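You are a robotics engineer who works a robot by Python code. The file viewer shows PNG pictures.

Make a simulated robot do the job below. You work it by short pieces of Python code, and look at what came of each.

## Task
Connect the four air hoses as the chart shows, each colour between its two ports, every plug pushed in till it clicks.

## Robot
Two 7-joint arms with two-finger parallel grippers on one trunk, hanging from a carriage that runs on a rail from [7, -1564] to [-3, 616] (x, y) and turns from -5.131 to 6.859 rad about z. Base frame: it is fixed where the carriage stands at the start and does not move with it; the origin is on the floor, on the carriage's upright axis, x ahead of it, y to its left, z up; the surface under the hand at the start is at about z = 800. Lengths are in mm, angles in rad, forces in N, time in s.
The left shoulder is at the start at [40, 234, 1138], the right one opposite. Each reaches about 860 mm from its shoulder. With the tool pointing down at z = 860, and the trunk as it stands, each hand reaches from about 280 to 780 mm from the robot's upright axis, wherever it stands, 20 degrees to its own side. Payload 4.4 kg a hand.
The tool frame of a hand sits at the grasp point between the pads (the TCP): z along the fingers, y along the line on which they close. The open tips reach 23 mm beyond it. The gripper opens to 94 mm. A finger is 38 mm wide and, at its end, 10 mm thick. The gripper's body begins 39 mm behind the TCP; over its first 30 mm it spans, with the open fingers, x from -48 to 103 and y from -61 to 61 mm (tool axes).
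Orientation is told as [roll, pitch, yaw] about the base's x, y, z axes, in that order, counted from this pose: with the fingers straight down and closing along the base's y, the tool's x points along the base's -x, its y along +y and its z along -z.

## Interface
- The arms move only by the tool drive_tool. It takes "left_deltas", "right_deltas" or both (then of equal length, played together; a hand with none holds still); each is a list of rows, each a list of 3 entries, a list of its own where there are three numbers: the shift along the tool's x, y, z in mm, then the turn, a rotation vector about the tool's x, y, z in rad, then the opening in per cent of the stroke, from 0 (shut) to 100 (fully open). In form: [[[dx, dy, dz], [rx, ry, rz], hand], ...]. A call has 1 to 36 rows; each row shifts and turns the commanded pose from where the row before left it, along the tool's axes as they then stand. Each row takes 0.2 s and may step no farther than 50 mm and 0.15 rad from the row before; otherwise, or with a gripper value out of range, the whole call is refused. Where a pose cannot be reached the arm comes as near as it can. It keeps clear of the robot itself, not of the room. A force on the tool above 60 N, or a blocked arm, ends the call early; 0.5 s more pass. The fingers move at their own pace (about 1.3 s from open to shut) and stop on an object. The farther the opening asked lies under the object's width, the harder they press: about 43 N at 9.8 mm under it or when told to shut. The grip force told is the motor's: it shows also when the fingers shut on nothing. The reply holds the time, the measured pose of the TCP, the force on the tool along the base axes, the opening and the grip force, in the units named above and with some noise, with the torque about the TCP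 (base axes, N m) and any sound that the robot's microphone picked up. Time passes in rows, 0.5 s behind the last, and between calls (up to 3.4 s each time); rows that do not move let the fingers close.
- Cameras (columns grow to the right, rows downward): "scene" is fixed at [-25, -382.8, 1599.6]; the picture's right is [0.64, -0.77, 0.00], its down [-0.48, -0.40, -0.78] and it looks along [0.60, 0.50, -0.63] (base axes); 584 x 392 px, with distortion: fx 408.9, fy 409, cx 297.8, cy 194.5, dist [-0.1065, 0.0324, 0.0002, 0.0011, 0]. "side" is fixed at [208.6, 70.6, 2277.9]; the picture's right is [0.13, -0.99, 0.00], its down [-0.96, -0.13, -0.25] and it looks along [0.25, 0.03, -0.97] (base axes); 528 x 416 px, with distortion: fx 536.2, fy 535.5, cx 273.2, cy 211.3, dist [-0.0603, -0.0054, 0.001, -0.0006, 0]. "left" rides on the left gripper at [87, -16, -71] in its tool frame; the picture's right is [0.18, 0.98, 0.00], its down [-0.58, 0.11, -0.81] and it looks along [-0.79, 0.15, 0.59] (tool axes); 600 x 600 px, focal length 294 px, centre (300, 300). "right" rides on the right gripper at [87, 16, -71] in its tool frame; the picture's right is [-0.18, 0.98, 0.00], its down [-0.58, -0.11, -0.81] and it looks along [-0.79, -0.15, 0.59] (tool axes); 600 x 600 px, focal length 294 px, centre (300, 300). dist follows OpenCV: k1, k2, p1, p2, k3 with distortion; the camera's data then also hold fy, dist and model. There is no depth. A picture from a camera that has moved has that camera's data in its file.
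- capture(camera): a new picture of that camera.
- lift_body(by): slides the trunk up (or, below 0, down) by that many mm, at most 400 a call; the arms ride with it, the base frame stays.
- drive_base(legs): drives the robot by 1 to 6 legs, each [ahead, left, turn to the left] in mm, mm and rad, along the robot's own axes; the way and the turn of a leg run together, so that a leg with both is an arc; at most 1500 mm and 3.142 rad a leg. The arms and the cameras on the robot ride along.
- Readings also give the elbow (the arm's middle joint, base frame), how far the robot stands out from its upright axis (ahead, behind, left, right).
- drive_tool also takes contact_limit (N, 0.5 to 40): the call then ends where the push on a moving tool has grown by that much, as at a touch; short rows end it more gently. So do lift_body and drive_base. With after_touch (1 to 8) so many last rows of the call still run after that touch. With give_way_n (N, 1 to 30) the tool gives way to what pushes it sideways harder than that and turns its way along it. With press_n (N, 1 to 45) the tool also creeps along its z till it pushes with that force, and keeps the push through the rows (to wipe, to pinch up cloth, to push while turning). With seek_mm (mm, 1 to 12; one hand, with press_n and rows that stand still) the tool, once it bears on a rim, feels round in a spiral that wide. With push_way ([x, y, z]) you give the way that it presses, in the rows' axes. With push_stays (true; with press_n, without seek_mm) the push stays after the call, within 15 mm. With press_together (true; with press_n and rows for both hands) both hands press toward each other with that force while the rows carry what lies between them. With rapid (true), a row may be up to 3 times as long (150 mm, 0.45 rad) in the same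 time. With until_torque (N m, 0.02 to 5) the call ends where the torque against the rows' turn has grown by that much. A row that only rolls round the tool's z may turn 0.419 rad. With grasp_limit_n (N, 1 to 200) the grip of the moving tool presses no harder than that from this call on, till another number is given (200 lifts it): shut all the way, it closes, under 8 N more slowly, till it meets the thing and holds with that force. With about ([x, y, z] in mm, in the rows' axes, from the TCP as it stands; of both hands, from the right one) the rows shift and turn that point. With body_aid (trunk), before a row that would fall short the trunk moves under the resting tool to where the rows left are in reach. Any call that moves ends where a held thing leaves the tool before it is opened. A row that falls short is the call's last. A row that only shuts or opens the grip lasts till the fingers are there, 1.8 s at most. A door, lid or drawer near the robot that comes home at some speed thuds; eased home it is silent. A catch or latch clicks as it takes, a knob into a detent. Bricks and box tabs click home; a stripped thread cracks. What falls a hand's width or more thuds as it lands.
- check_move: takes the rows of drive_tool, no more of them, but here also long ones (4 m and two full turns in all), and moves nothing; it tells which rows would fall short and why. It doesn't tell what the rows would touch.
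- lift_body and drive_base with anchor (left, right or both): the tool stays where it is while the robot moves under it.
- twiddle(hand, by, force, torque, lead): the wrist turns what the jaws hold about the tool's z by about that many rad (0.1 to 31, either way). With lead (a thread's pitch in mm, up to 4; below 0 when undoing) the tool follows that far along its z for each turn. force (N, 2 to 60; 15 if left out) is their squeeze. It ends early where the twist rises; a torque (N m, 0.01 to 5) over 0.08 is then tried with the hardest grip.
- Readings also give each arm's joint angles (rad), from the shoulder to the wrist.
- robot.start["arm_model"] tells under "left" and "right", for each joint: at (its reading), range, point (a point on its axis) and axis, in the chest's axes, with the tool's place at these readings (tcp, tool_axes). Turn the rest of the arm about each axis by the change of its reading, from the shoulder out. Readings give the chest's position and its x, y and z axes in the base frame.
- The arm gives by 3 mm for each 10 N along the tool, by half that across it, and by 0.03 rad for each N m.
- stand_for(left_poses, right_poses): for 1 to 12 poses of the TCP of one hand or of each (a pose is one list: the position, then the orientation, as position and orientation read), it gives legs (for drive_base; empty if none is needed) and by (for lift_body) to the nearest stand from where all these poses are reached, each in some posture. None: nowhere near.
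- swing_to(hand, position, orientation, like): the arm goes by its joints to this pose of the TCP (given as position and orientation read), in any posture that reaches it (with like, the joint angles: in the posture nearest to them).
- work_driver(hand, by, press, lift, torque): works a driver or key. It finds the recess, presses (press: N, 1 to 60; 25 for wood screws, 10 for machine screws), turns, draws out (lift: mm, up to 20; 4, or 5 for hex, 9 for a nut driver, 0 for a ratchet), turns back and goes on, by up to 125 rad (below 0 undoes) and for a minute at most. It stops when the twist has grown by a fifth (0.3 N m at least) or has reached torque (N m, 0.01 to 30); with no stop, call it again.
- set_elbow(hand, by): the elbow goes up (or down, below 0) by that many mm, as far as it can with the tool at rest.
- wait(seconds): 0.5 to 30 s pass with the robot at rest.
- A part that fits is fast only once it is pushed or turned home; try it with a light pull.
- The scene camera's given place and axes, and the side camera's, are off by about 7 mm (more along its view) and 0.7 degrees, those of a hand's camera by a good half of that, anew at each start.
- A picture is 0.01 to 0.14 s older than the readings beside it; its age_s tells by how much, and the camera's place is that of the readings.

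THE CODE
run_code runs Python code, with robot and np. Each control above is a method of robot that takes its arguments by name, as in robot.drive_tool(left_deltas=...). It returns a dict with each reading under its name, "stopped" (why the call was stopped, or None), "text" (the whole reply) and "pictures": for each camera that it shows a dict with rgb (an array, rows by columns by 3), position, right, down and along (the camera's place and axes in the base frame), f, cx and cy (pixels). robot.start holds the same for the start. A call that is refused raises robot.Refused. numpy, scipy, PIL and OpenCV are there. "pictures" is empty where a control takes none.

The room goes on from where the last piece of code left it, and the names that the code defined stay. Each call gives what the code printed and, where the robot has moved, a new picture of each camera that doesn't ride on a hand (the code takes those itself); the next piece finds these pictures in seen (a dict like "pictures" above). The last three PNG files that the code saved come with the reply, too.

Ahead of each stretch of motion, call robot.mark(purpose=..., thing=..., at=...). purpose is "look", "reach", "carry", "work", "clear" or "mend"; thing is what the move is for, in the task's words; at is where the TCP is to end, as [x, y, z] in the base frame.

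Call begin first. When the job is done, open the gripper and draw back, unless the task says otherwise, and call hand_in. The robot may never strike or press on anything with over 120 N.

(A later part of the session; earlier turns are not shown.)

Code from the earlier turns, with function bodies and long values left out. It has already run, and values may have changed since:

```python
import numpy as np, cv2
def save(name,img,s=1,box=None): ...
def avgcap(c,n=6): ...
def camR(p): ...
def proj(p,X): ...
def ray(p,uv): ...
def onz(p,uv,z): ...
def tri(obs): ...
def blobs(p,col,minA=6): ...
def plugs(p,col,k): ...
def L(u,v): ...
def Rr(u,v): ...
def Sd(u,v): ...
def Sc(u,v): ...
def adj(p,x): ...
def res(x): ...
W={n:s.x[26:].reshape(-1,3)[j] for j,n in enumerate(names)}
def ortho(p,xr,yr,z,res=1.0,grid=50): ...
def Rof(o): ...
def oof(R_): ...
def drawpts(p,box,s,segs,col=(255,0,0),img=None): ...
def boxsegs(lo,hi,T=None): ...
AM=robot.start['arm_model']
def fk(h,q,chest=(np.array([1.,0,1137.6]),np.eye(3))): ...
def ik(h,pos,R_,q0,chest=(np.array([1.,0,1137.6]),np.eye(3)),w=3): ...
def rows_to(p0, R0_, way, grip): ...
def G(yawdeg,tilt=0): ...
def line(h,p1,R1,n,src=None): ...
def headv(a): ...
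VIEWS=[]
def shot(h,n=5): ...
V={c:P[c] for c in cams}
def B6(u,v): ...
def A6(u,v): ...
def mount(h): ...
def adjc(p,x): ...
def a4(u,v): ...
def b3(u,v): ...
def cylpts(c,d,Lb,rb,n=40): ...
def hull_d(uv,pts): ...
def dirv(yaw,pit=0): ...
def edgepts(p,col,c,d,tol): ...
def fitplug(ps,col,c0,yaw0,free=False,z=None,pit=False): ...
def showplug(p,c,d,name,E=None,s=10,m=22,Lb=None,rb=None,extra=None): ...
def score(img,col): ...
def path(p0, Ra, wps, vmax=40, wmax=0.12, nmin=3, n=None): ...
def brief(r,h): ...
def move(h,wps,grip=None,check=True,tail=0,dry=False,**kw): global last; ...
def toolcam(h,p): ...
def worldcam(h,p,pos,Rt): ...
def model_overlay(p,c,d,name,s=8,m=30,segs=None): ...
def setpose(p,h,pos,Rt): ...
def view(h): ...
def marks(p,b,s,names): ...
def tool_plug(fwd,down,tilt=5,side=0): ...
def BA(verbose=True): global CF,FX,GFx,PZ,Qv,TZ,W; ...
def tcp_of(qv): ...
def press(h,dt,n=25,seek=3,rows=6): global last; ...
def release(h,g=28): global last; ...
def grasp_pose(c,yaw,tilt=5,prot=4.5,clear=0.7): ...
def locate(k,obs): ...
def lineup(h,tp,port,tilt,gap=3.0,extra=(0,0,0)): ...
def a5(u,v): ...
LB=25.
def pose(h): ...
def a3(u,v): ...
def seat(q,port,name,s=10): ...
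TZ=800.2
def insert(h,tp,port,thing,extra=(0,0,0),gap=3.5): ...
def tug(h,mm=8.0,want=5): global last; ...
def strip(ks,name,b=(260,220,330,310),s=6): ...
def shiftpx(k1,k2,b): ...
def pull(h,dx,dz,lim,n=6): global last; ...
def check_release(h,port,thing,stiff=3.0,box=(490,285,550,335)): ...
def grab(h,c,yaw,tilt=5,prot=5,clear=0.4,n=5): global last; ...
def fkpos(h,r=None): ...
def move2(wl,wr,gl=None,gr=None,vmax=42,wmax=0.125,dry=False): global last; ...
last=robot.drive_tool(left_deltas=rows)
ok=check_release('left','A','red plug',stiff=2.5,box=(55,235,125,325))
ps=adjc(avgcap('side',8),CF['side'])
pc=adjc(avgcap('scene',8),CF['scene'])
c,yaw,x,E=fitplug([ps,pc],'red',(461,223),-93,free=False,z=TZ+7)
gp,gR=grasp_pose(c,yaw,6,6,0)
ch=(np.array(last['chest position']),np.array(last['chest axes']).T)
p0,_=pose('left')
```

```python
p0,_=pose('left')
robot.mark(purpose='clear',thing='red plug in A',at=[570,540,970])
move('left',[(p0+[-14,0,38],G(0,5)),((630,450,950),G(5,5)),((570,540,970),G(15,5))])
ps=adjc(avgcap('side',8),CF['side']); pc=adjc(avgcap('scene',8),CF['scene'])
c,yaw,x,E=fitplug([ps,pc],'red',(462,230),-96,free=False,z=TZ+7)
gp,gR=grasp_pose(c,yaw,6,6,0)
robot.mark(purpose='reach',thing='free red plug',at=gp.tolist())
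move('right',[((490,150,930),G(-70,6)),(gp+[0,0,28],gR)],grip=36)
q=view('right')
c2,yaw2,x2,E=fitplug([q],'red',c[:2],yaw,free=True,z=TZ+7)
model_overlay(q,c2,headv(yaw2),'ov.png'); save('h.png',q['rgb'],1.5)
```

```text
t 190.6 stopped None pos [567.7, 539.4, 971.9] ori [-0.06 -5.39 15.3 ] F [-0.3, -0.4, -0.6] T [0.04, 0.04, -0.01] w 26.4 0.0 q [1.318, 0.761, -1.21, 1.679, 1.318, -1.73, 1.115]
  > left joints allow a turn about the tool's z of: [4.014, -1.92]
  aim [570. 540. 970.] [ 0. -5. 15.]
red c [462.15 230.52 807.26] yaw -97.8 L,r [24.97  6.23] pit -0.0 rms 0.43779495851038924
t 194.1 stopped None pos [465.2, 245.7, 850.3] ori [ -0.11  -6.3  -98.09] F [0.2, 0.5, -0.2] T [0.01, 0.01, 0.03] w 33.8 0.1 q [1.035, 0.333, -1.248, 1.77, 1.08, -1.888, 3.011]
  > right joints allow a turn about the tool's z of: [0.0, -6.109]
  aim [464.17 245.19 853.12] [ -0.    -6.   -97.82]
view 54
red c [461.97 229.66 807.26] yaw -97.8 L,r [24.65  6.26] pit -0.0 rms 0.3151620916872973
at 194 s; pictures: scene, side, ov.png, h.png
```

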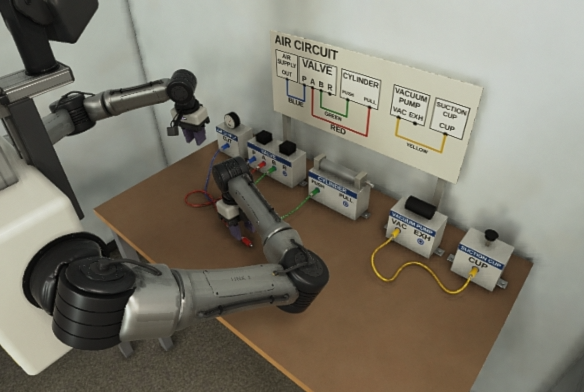

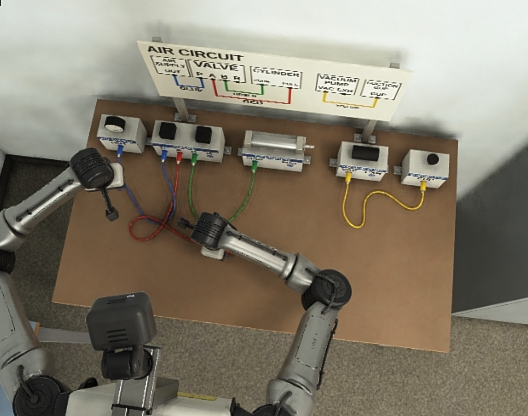

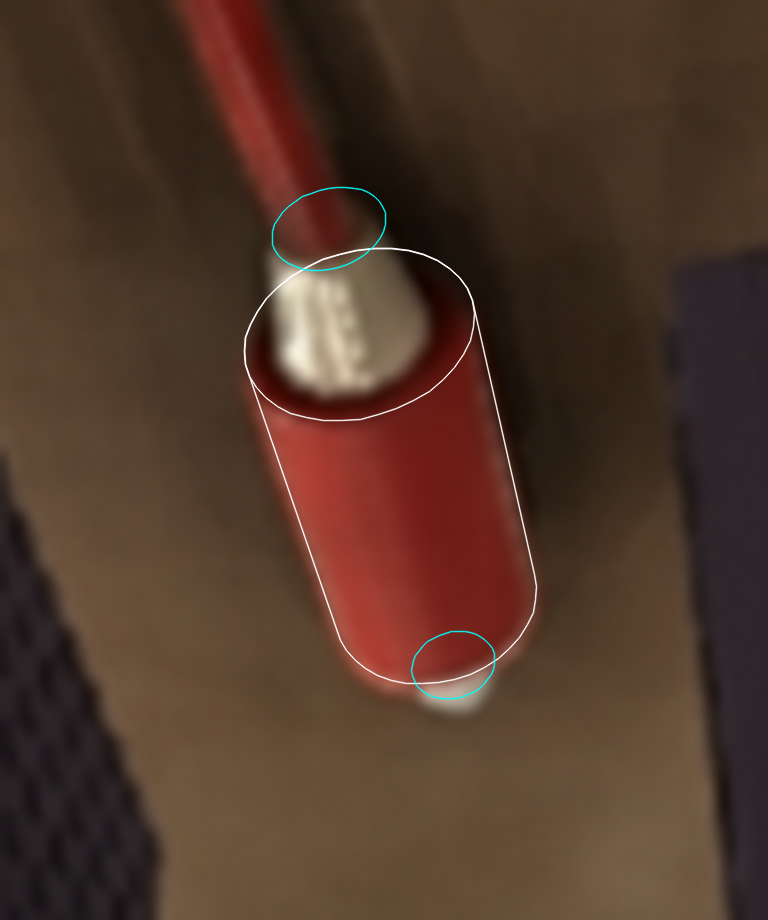

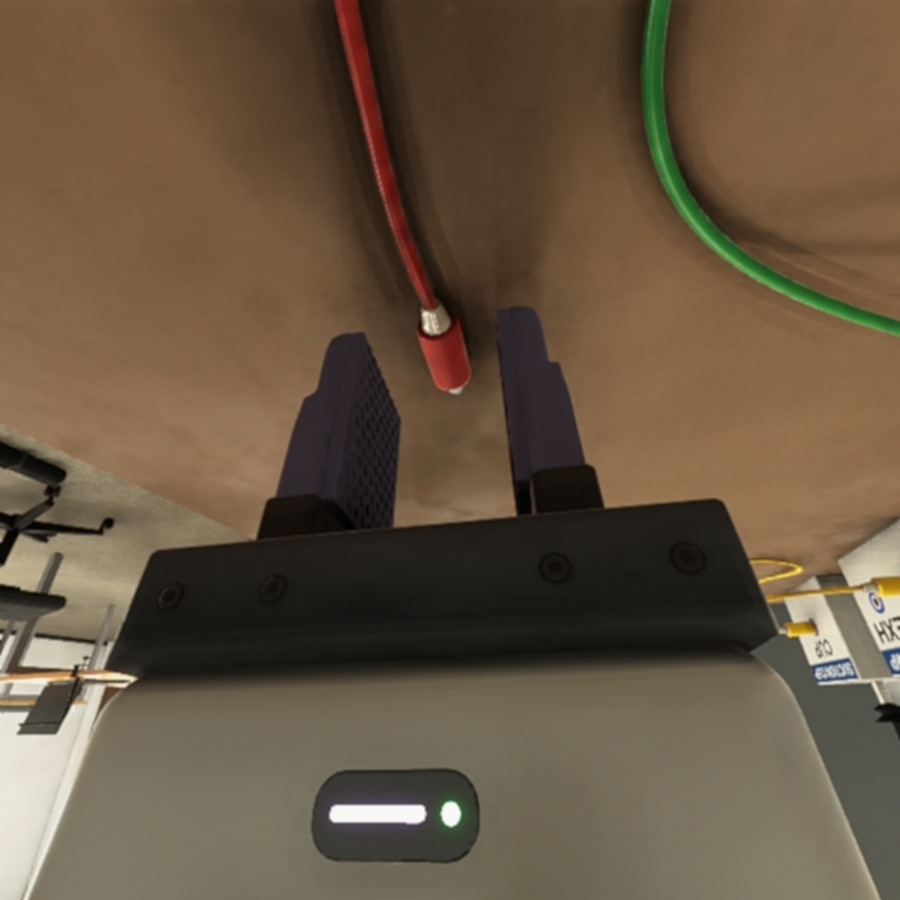

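```python
c=c2+headv(yaw2)*0.4; yaw=-96.8
grab('right',c,yaw,tilt=6,prot=6,clear=0,n=5)
dd=c-pose('right')[0]; FWD,DOWN=dd@headv(yaw)+LB/2,-dd[2]; TILT=-np.degrees(last['right_orientation'][1]); print(FWD,DOWN,TILT)
ct,dt=tool_plug(FWD-LB/2,DOWN,TILT)
q=view('right'); model_overlay(toolcam('right',q),ct,dt,'ov.png');
```

```text
t 196.8 stopped None pos [463.1, 244.6, 826.5] ori [  0.23  -5.96 -96.66] F [-0.8, 0.4, 0.7] T [-0.01, 0.0, 0.02] w 12.4 42.8 q [1.002, 0.339, -1.274, 1.756, 1.033, -1.84, 2.978]
  > right joints allow a turn about the tool's z of: [0.175, -6.109]
  aim [463.67 243.96 825.12] fk [463.49 243.63 827.13]
27.404467285739653 19.557375246477818 5.958761069360562
view 55
at 197 s; pictures: scene, side, ov.png
```

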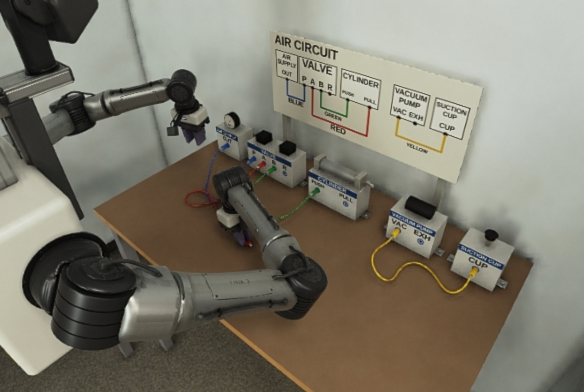

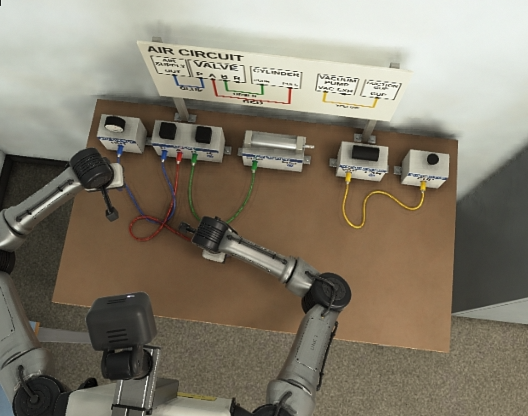

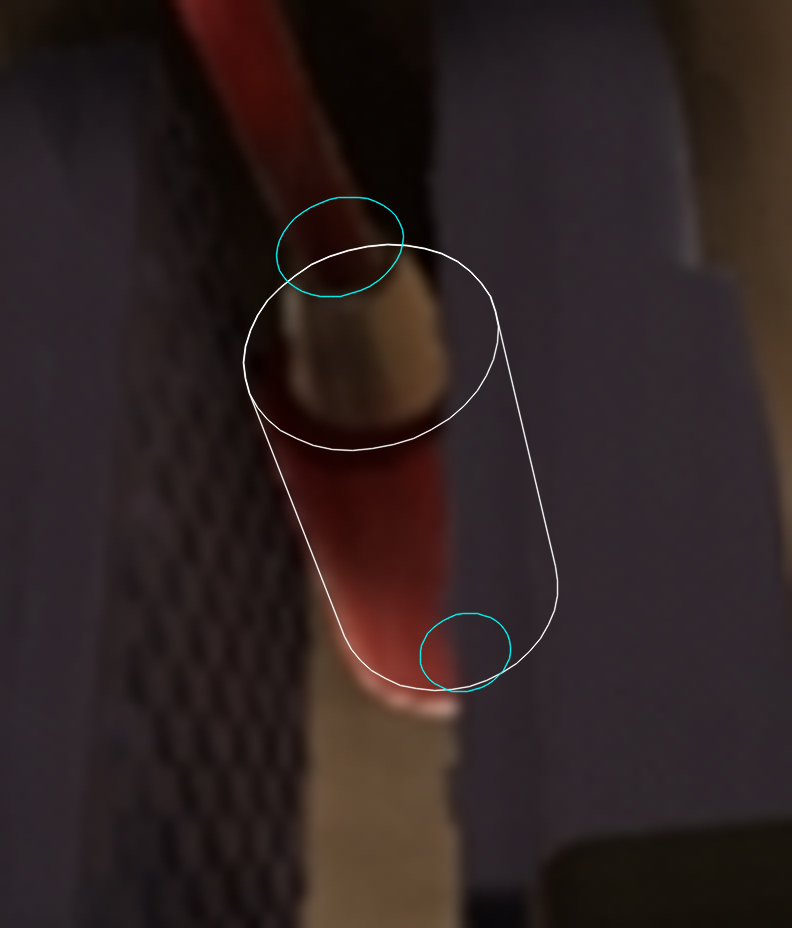

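```python
FWD,DOWN=27.9,18.6; TILT=6.0
ct,dt=tool_plug(FWD-LB/2,DOWN,TILT)
p0,Ra=pose('right')
robot.mark(purpose='carry',thing='red plug to PULL',at=[FX-FWD-34,W['PULL'][1]+10,PZ+DOWN])
move('right',[(p0+[3,-10,45],G(-92,6)),((505,175,905),G(-65,6)),((565,135,900),G(-35,6))],vmax=30,wmax=0.11)
q=view('right'); model_overlay(toolcam('right',q),ct,dt,'ov.png')
ps=adjc(avgcap('side',8),CF['side']); pc=adjc(avgcap('scene',8),CF['scene'])
save('o.png',ortho(ps,(400,780),(0,650),806,0.6))
save('zz.png',pc['rgb'],6,(170,130,380,260))
```

```text
t 200.1 stopped None pos [564.7, 135.9, 897.2] ori [  0.06  -5.67 -34.95] F [0.5, -0.5, -0.5] T [-0.02, 0.01, 0.01] w 12.4 42.8 q [1.295, 0.564, -1.388, 1.632, 1.241, -1.625, 1.648]
  > right joints allow a turn about the tool's z of: [1.396, -4.712]
  aim [565. 135. 900.] [ -0.  -6. -35.]
view 56
at 200 s; pictures: scene, side, ov.png, o.png, zz.png
```

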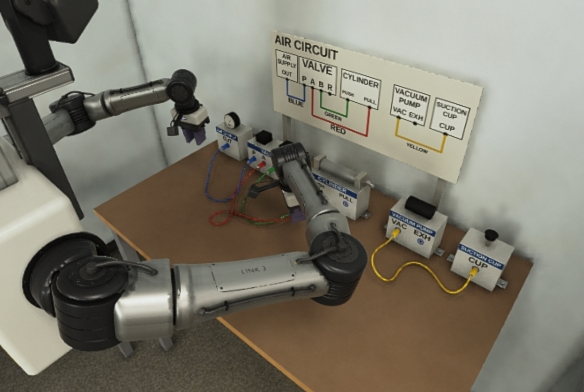

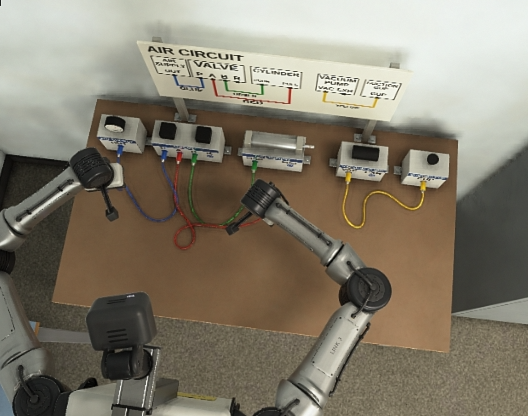

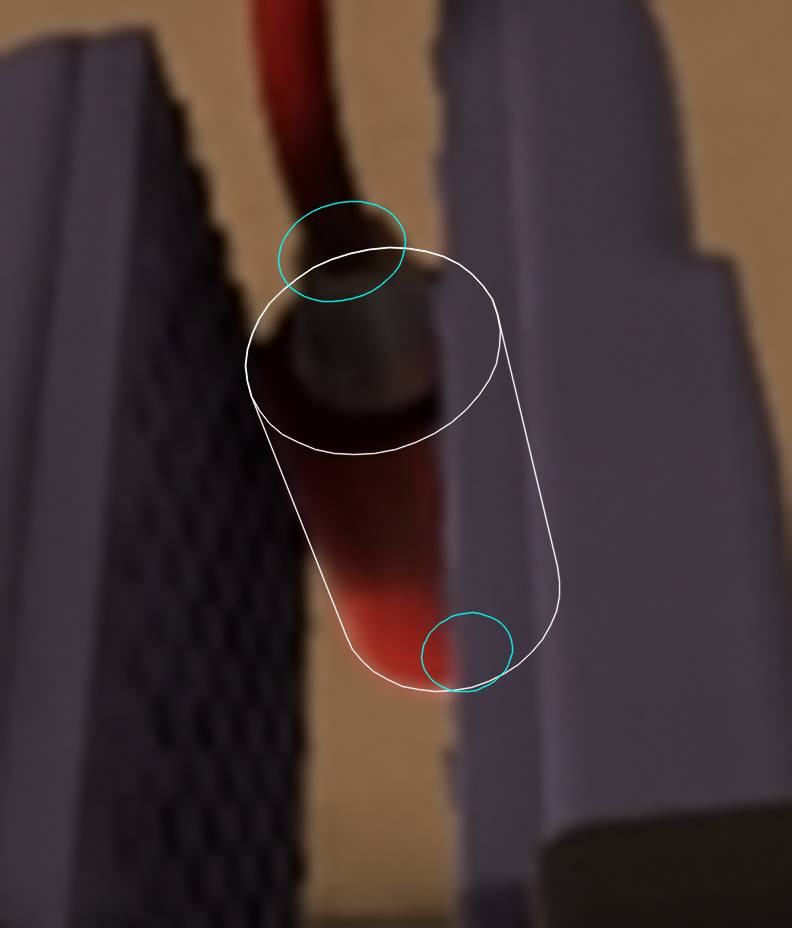

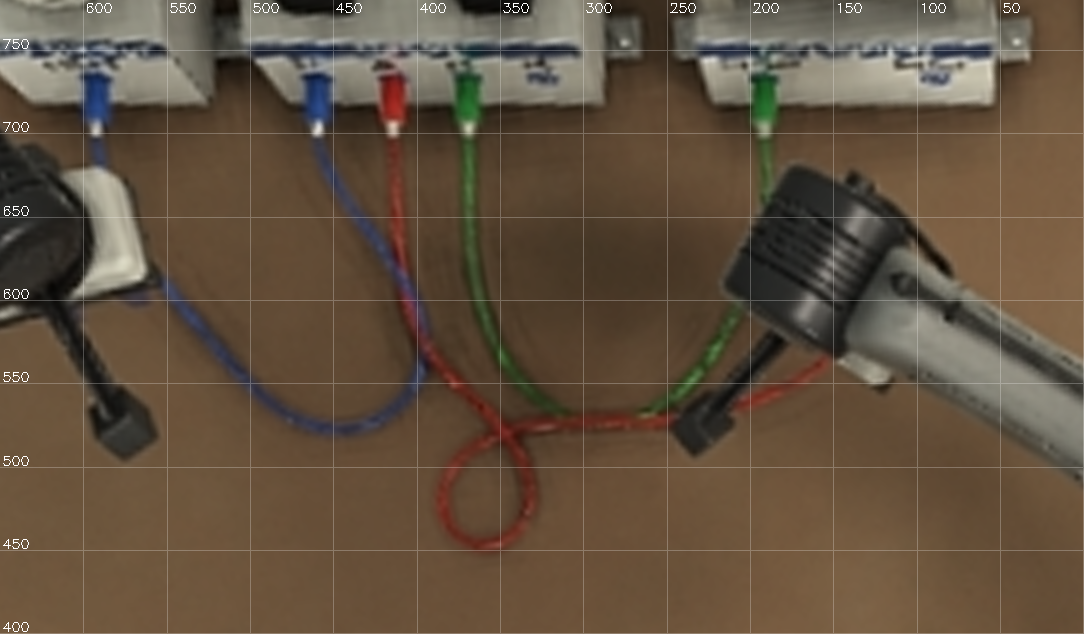

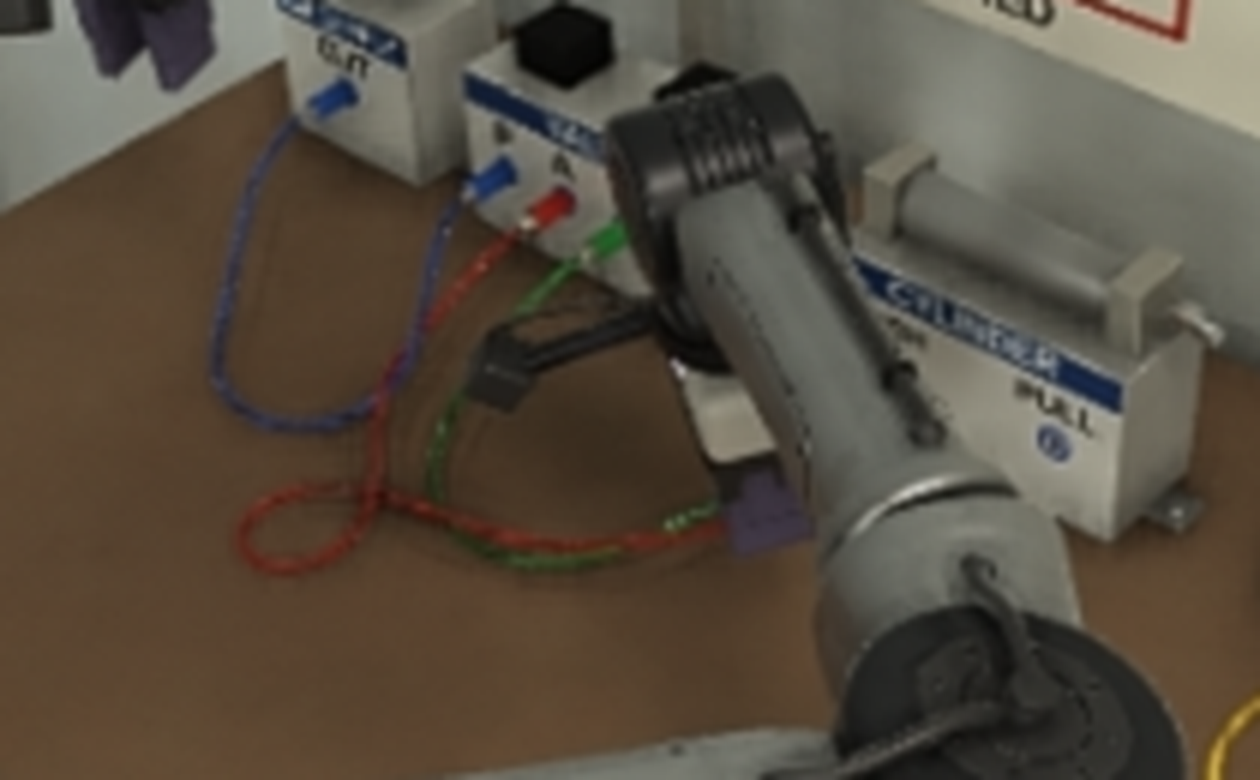

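```python
pre=np.array([FX-FWD-10-24,W['PULL'][1]+10,PZ+DOWN])
move('right',[((618,110,888),G(-12,6)),(pre,G(0,6))],vmax=22,wmax=0.1)
q=view('right'); model_overlay(toolcam('right',q),ct,dt,'ov.png')
ps=adjc(avgcap('side',8),CF['side'])
save('o.png',ortho(ps,(400,780),(0,650),806,0.6))
save('c.png',marks(q,(0,190,600,370),3,list(W)))
for n in W:
    uv=proj(q,W[n])[0]
    if 0<uv[0]<600 and 190<uv[1]<370: print(n,np.round((uv-[0,190])*3))
```

```text
t 202.4 stopped None pos [657.9, 96.4, 862.1] ori [ 0.23 -6.02  0.  ] F [0.2, 0.5, -0.6] T [0.03, 0.0, 0.05] w 12.4 43.1 q [1.309, 0.483, -1.428, 1.204, 1.279, -1.422, 0.721]
  > right joints allow a turn about the tool's z of: [2.269, -3.665]
  aim [657.79  98.09 862.67] [ 0. -6. -0.]
view 57
PUSH [1436.  332.]
PULL [902. 391.]
VAC [186. 472.]
cylBL [1536.  129.]
cylBR [753. 240.]
vacBL [362. 294.]
at 202 s; pictures: scene, side, ov.png, o.png, c.png
```

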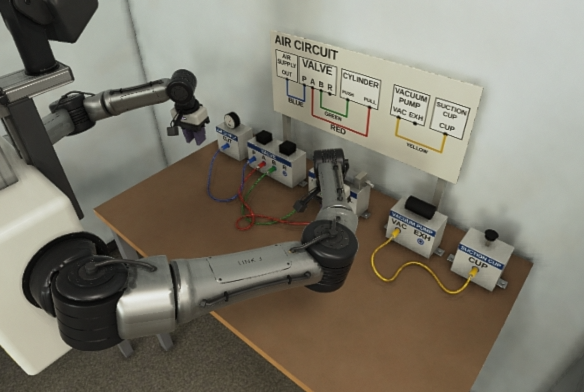

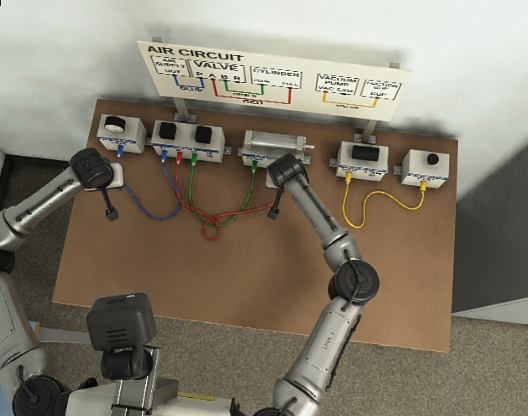

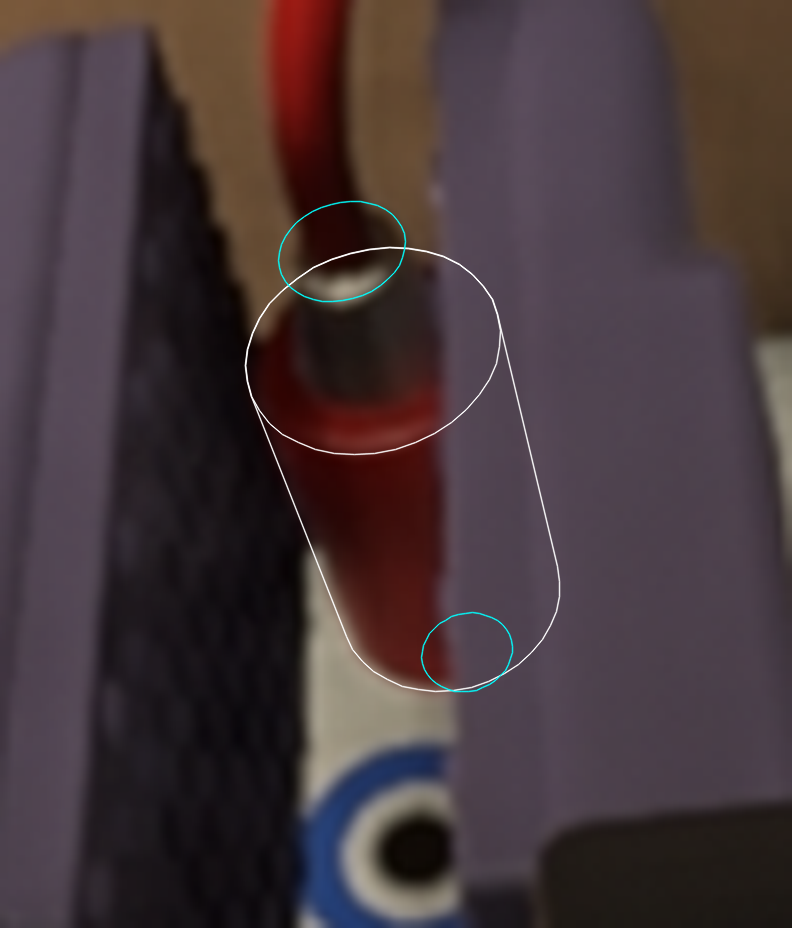

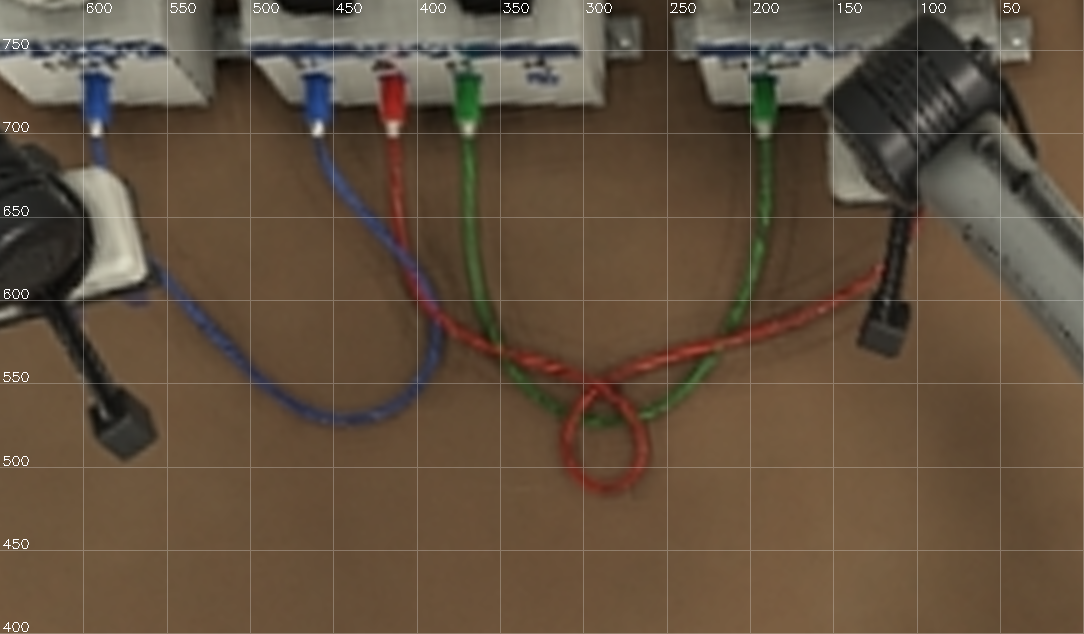

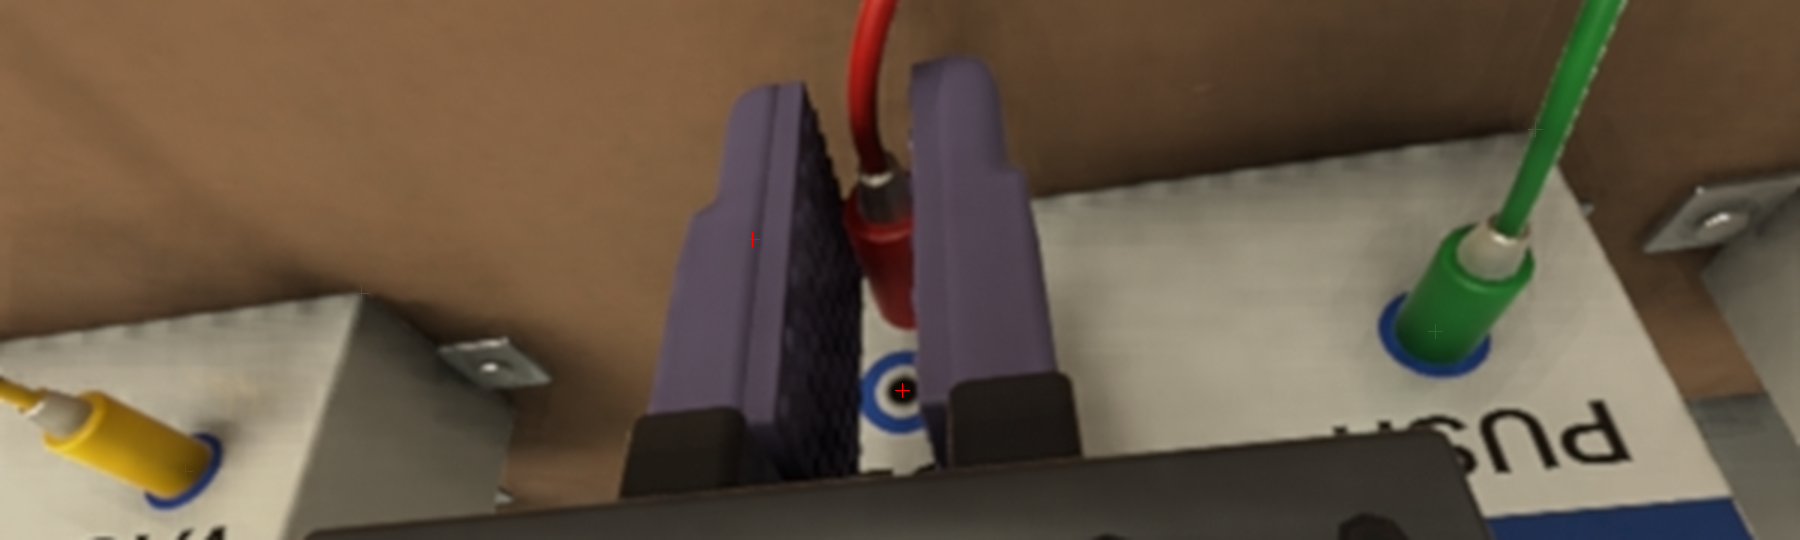

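```python
tp=locate('v57',{'PULL':a3(902,391),'vacBL':a3(360,293),'PUSH':a3(1434,332),'VAC':a3(184,471)})
q=insert('right',tp,'PULL','red plug')
model_overlay(toolcam('right',q),ct,dt,'ov.png');
```

```text
res px [-0.26 -0.13  0.14  0.06  0.11  0.02 -0.01  0.06] tcp by picture [657.41  96.55 862.59] [ 0.23 -6.04  0.1 ] vs reading [-0.03  0.08  0.02]
shift [20.88 -8.46  0.03]
t 203.8 stopped None pos [679.5, 89.1, 864.4] ori [-0.34 -6.25 -0.11] F [0.4, 0.0, -0.5] T [-0.02, -0.02, -0.01] w 12.4 42.8 q [1.321, 0.438, -1.419, 1.079, 1.281, -1.417, 0.644]
  > right joints allow a turn about the tool's z of: [2.443, -3.665]
  aim [678.33  88.01 862.6 ] [ 0. -6.  0.]
  target [678.29  88.09 862.62] fk [678.84  89.07 865.02]
err [0.84 1.08 2.11]
t 208.1 stopped stopped in row 6 (right hand): it sank and bears again, or is held from two sides; the commanded pose is now the measured one pos [689.1, 89.0, 865.5] ori [-0.46 -3.5   0.46] F [-10.6, 0.9, 1.2] T [0.0, 0.12, -0.02] w 12.4 43.4 q [1.333, 0.375, -1.407, 0.937, 1.311, -1.452, 0.553]
  > right joints allow a turn about the tool's z of: [2.443, -3.491]
  > the right tool went since the first touch: [7.7, -0.3, 1.5]
  > heard: snap
  > stopped in row 6 (right hand): it sank and bears again, or is held from two sides; the commanded pose is now the measured one
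view 58
[689.48  88.89 864.62]
at 208 s; pictures: scene, side, c.png, ov.png
```

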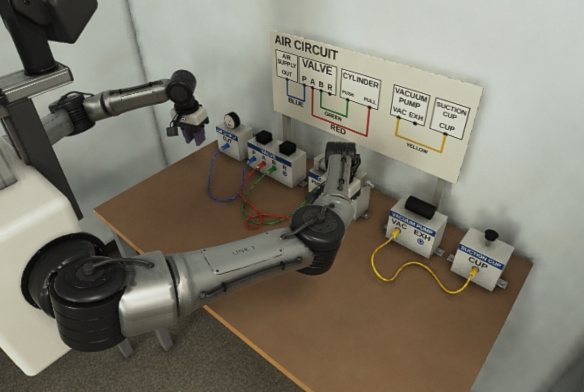

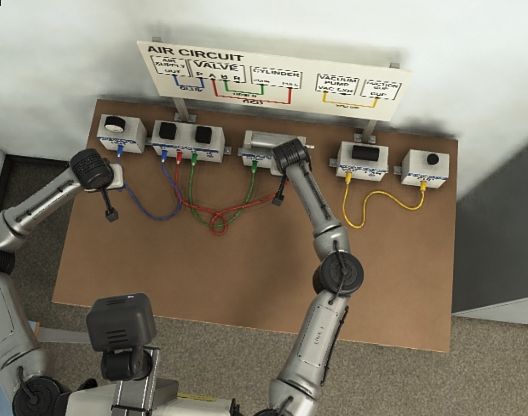

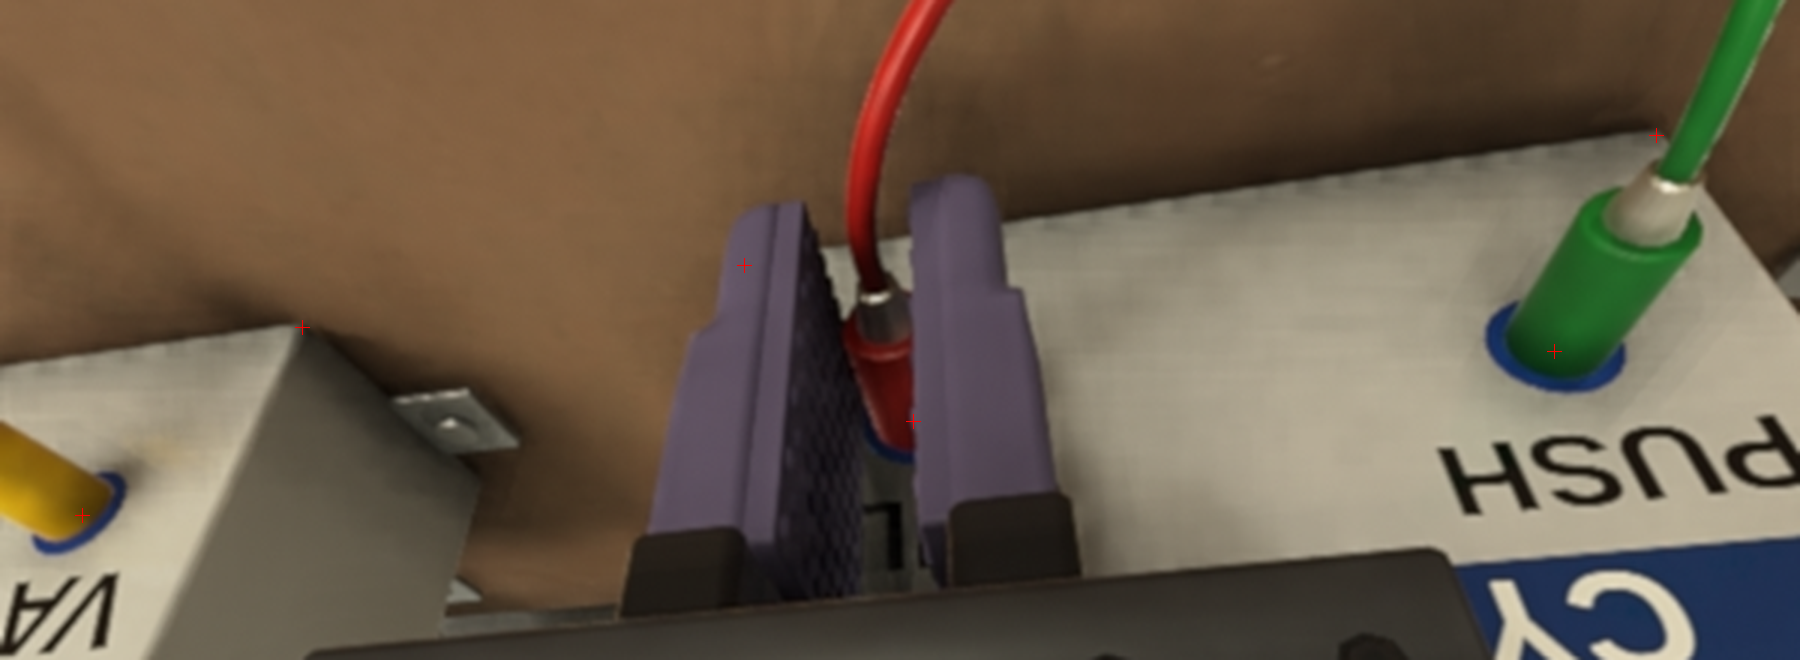

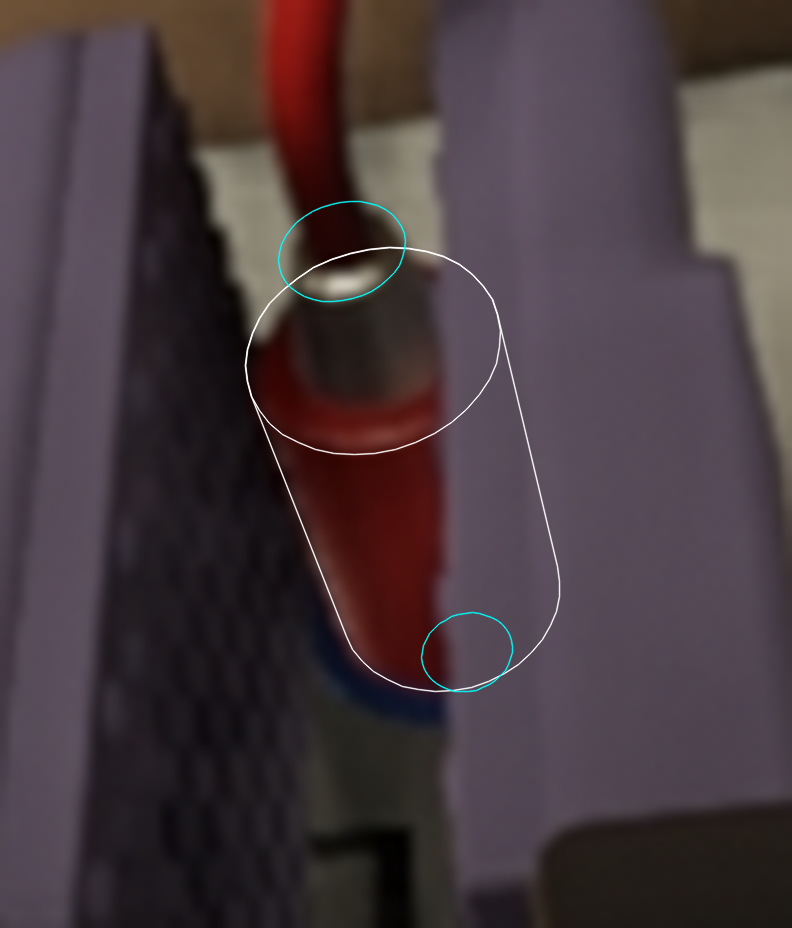

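```python
ok=check_release('right','PULL','red plug',stiff=2.4,box=(480,285,590,325)); print(ok)
k='v%d'%(len(VIEWS)-1); save('h.png',V[k]['rgb'],8,(255,225,345,320))
```

```text
t 209.3 stopped None pos [688.9, 89.1, 865.2] ori [-0.46 -3.84  0.34] F [4.4, -1.4, -3.3] T [-0.01, 0.04, -0.04] w 12.4 43.3 q [1.328, 0.386, -1.407, 0.965, 1.304, -1.447, 0.571]
  > right joints allow a turn about the tool's z of: [2.443, -3.491]
view 59
picture shift [0.01 0.  ]
t 211.1 stopped None pos [688.9, 89.0, 865.2] ori [-0.29 -4.01  0.23] F [-0.9, -0.1, 0.6] T [0.03, -0.01, -0.03] w 26.3 0.1 q [1.328, 0.386, -1.405, 0.96, 1.304, -1.447, 0.567]
  > right joints allow a turn about the tool's z of: [2.443, -3.491]
view 60
True
at 211 s; pictures: scene, side, ov.png, h.png
```

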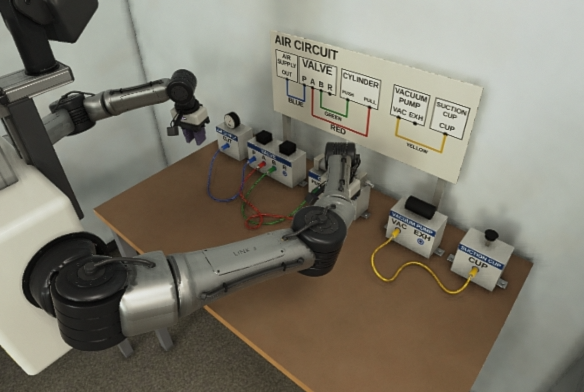

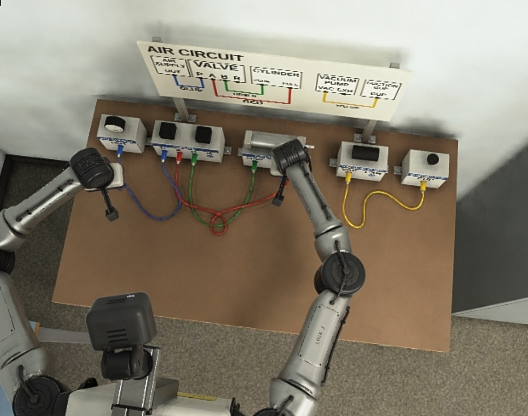

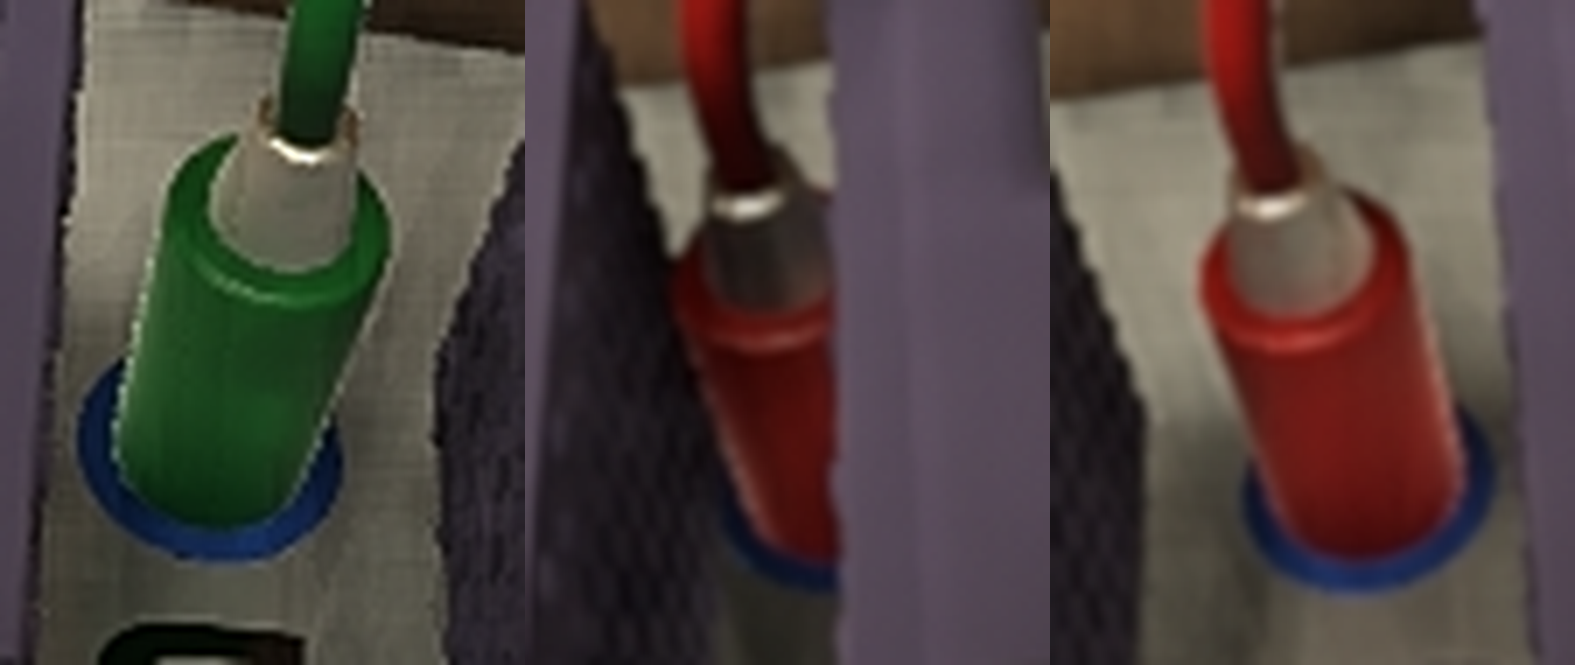

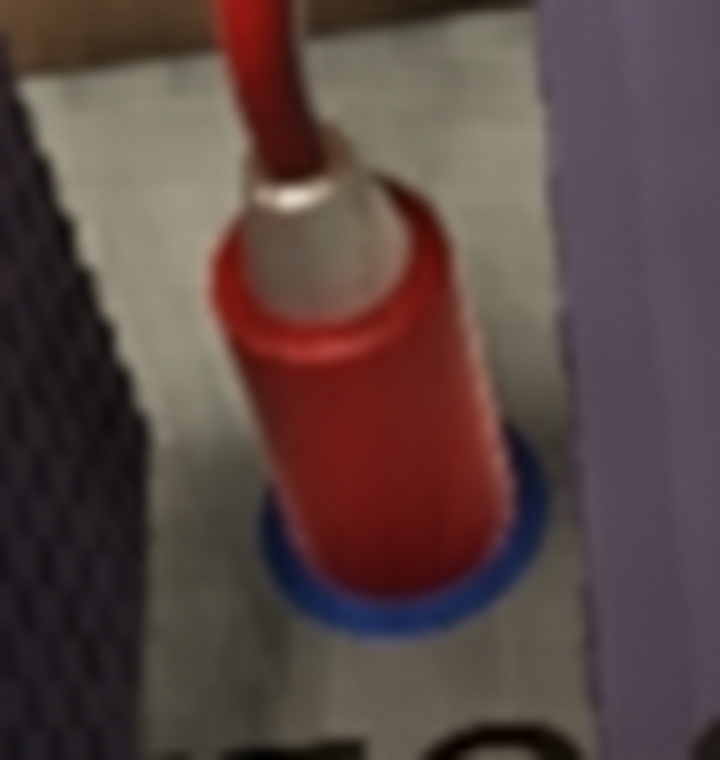

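```python
p0,_=pose('right')
robot.mark(purpose='clear',thing='red plug in PULL',at=[500,0,980])
move('right',[(p0+[-14,0,38],G(0,5)),((620,65,955),G(-3,5)),((500,0,980),G(-10,5))],grip=lambda i,n: 28 if i<4 else min(70,28+10*(i-3)))
ps=adjc(avgcap('side',10),CF['side']); pc=adjc(avgcap('scene',10),CF['scene'])
save('o.png',ortho(ps,(560,780),(-350,650),844,0.55))
save('zz.png',pc['rgb'],4.5,(190,100,530,320))
ql=view('left'); qr=view('right')
save('h.png',np.vstack([ql['rgb'][150:420][::-1,::-1],qr['rgb'][150:420][::-1,::-1]]),2.5)
```

```text
t 213.5 stopped None pos [497.9, 0.4, 979.9] ori [ 0.   -4.98 -9.74] F [1.1, 0.2, -0.3] T [-0.01, -0.03, 0.03] w 66.1 0.1 q [1.386, 0.983, -1.307, 1.946, 1.435, -1.67, 1.11]
  > right joints allow a turn about the tool's z of: [1.92, -4.014]
  aim [500.  -0. 980.] [ -0.  -5. -10.]
view 61
view 62
at 214 s; pictures: scene, side, o.png, zz.png, h.png
```

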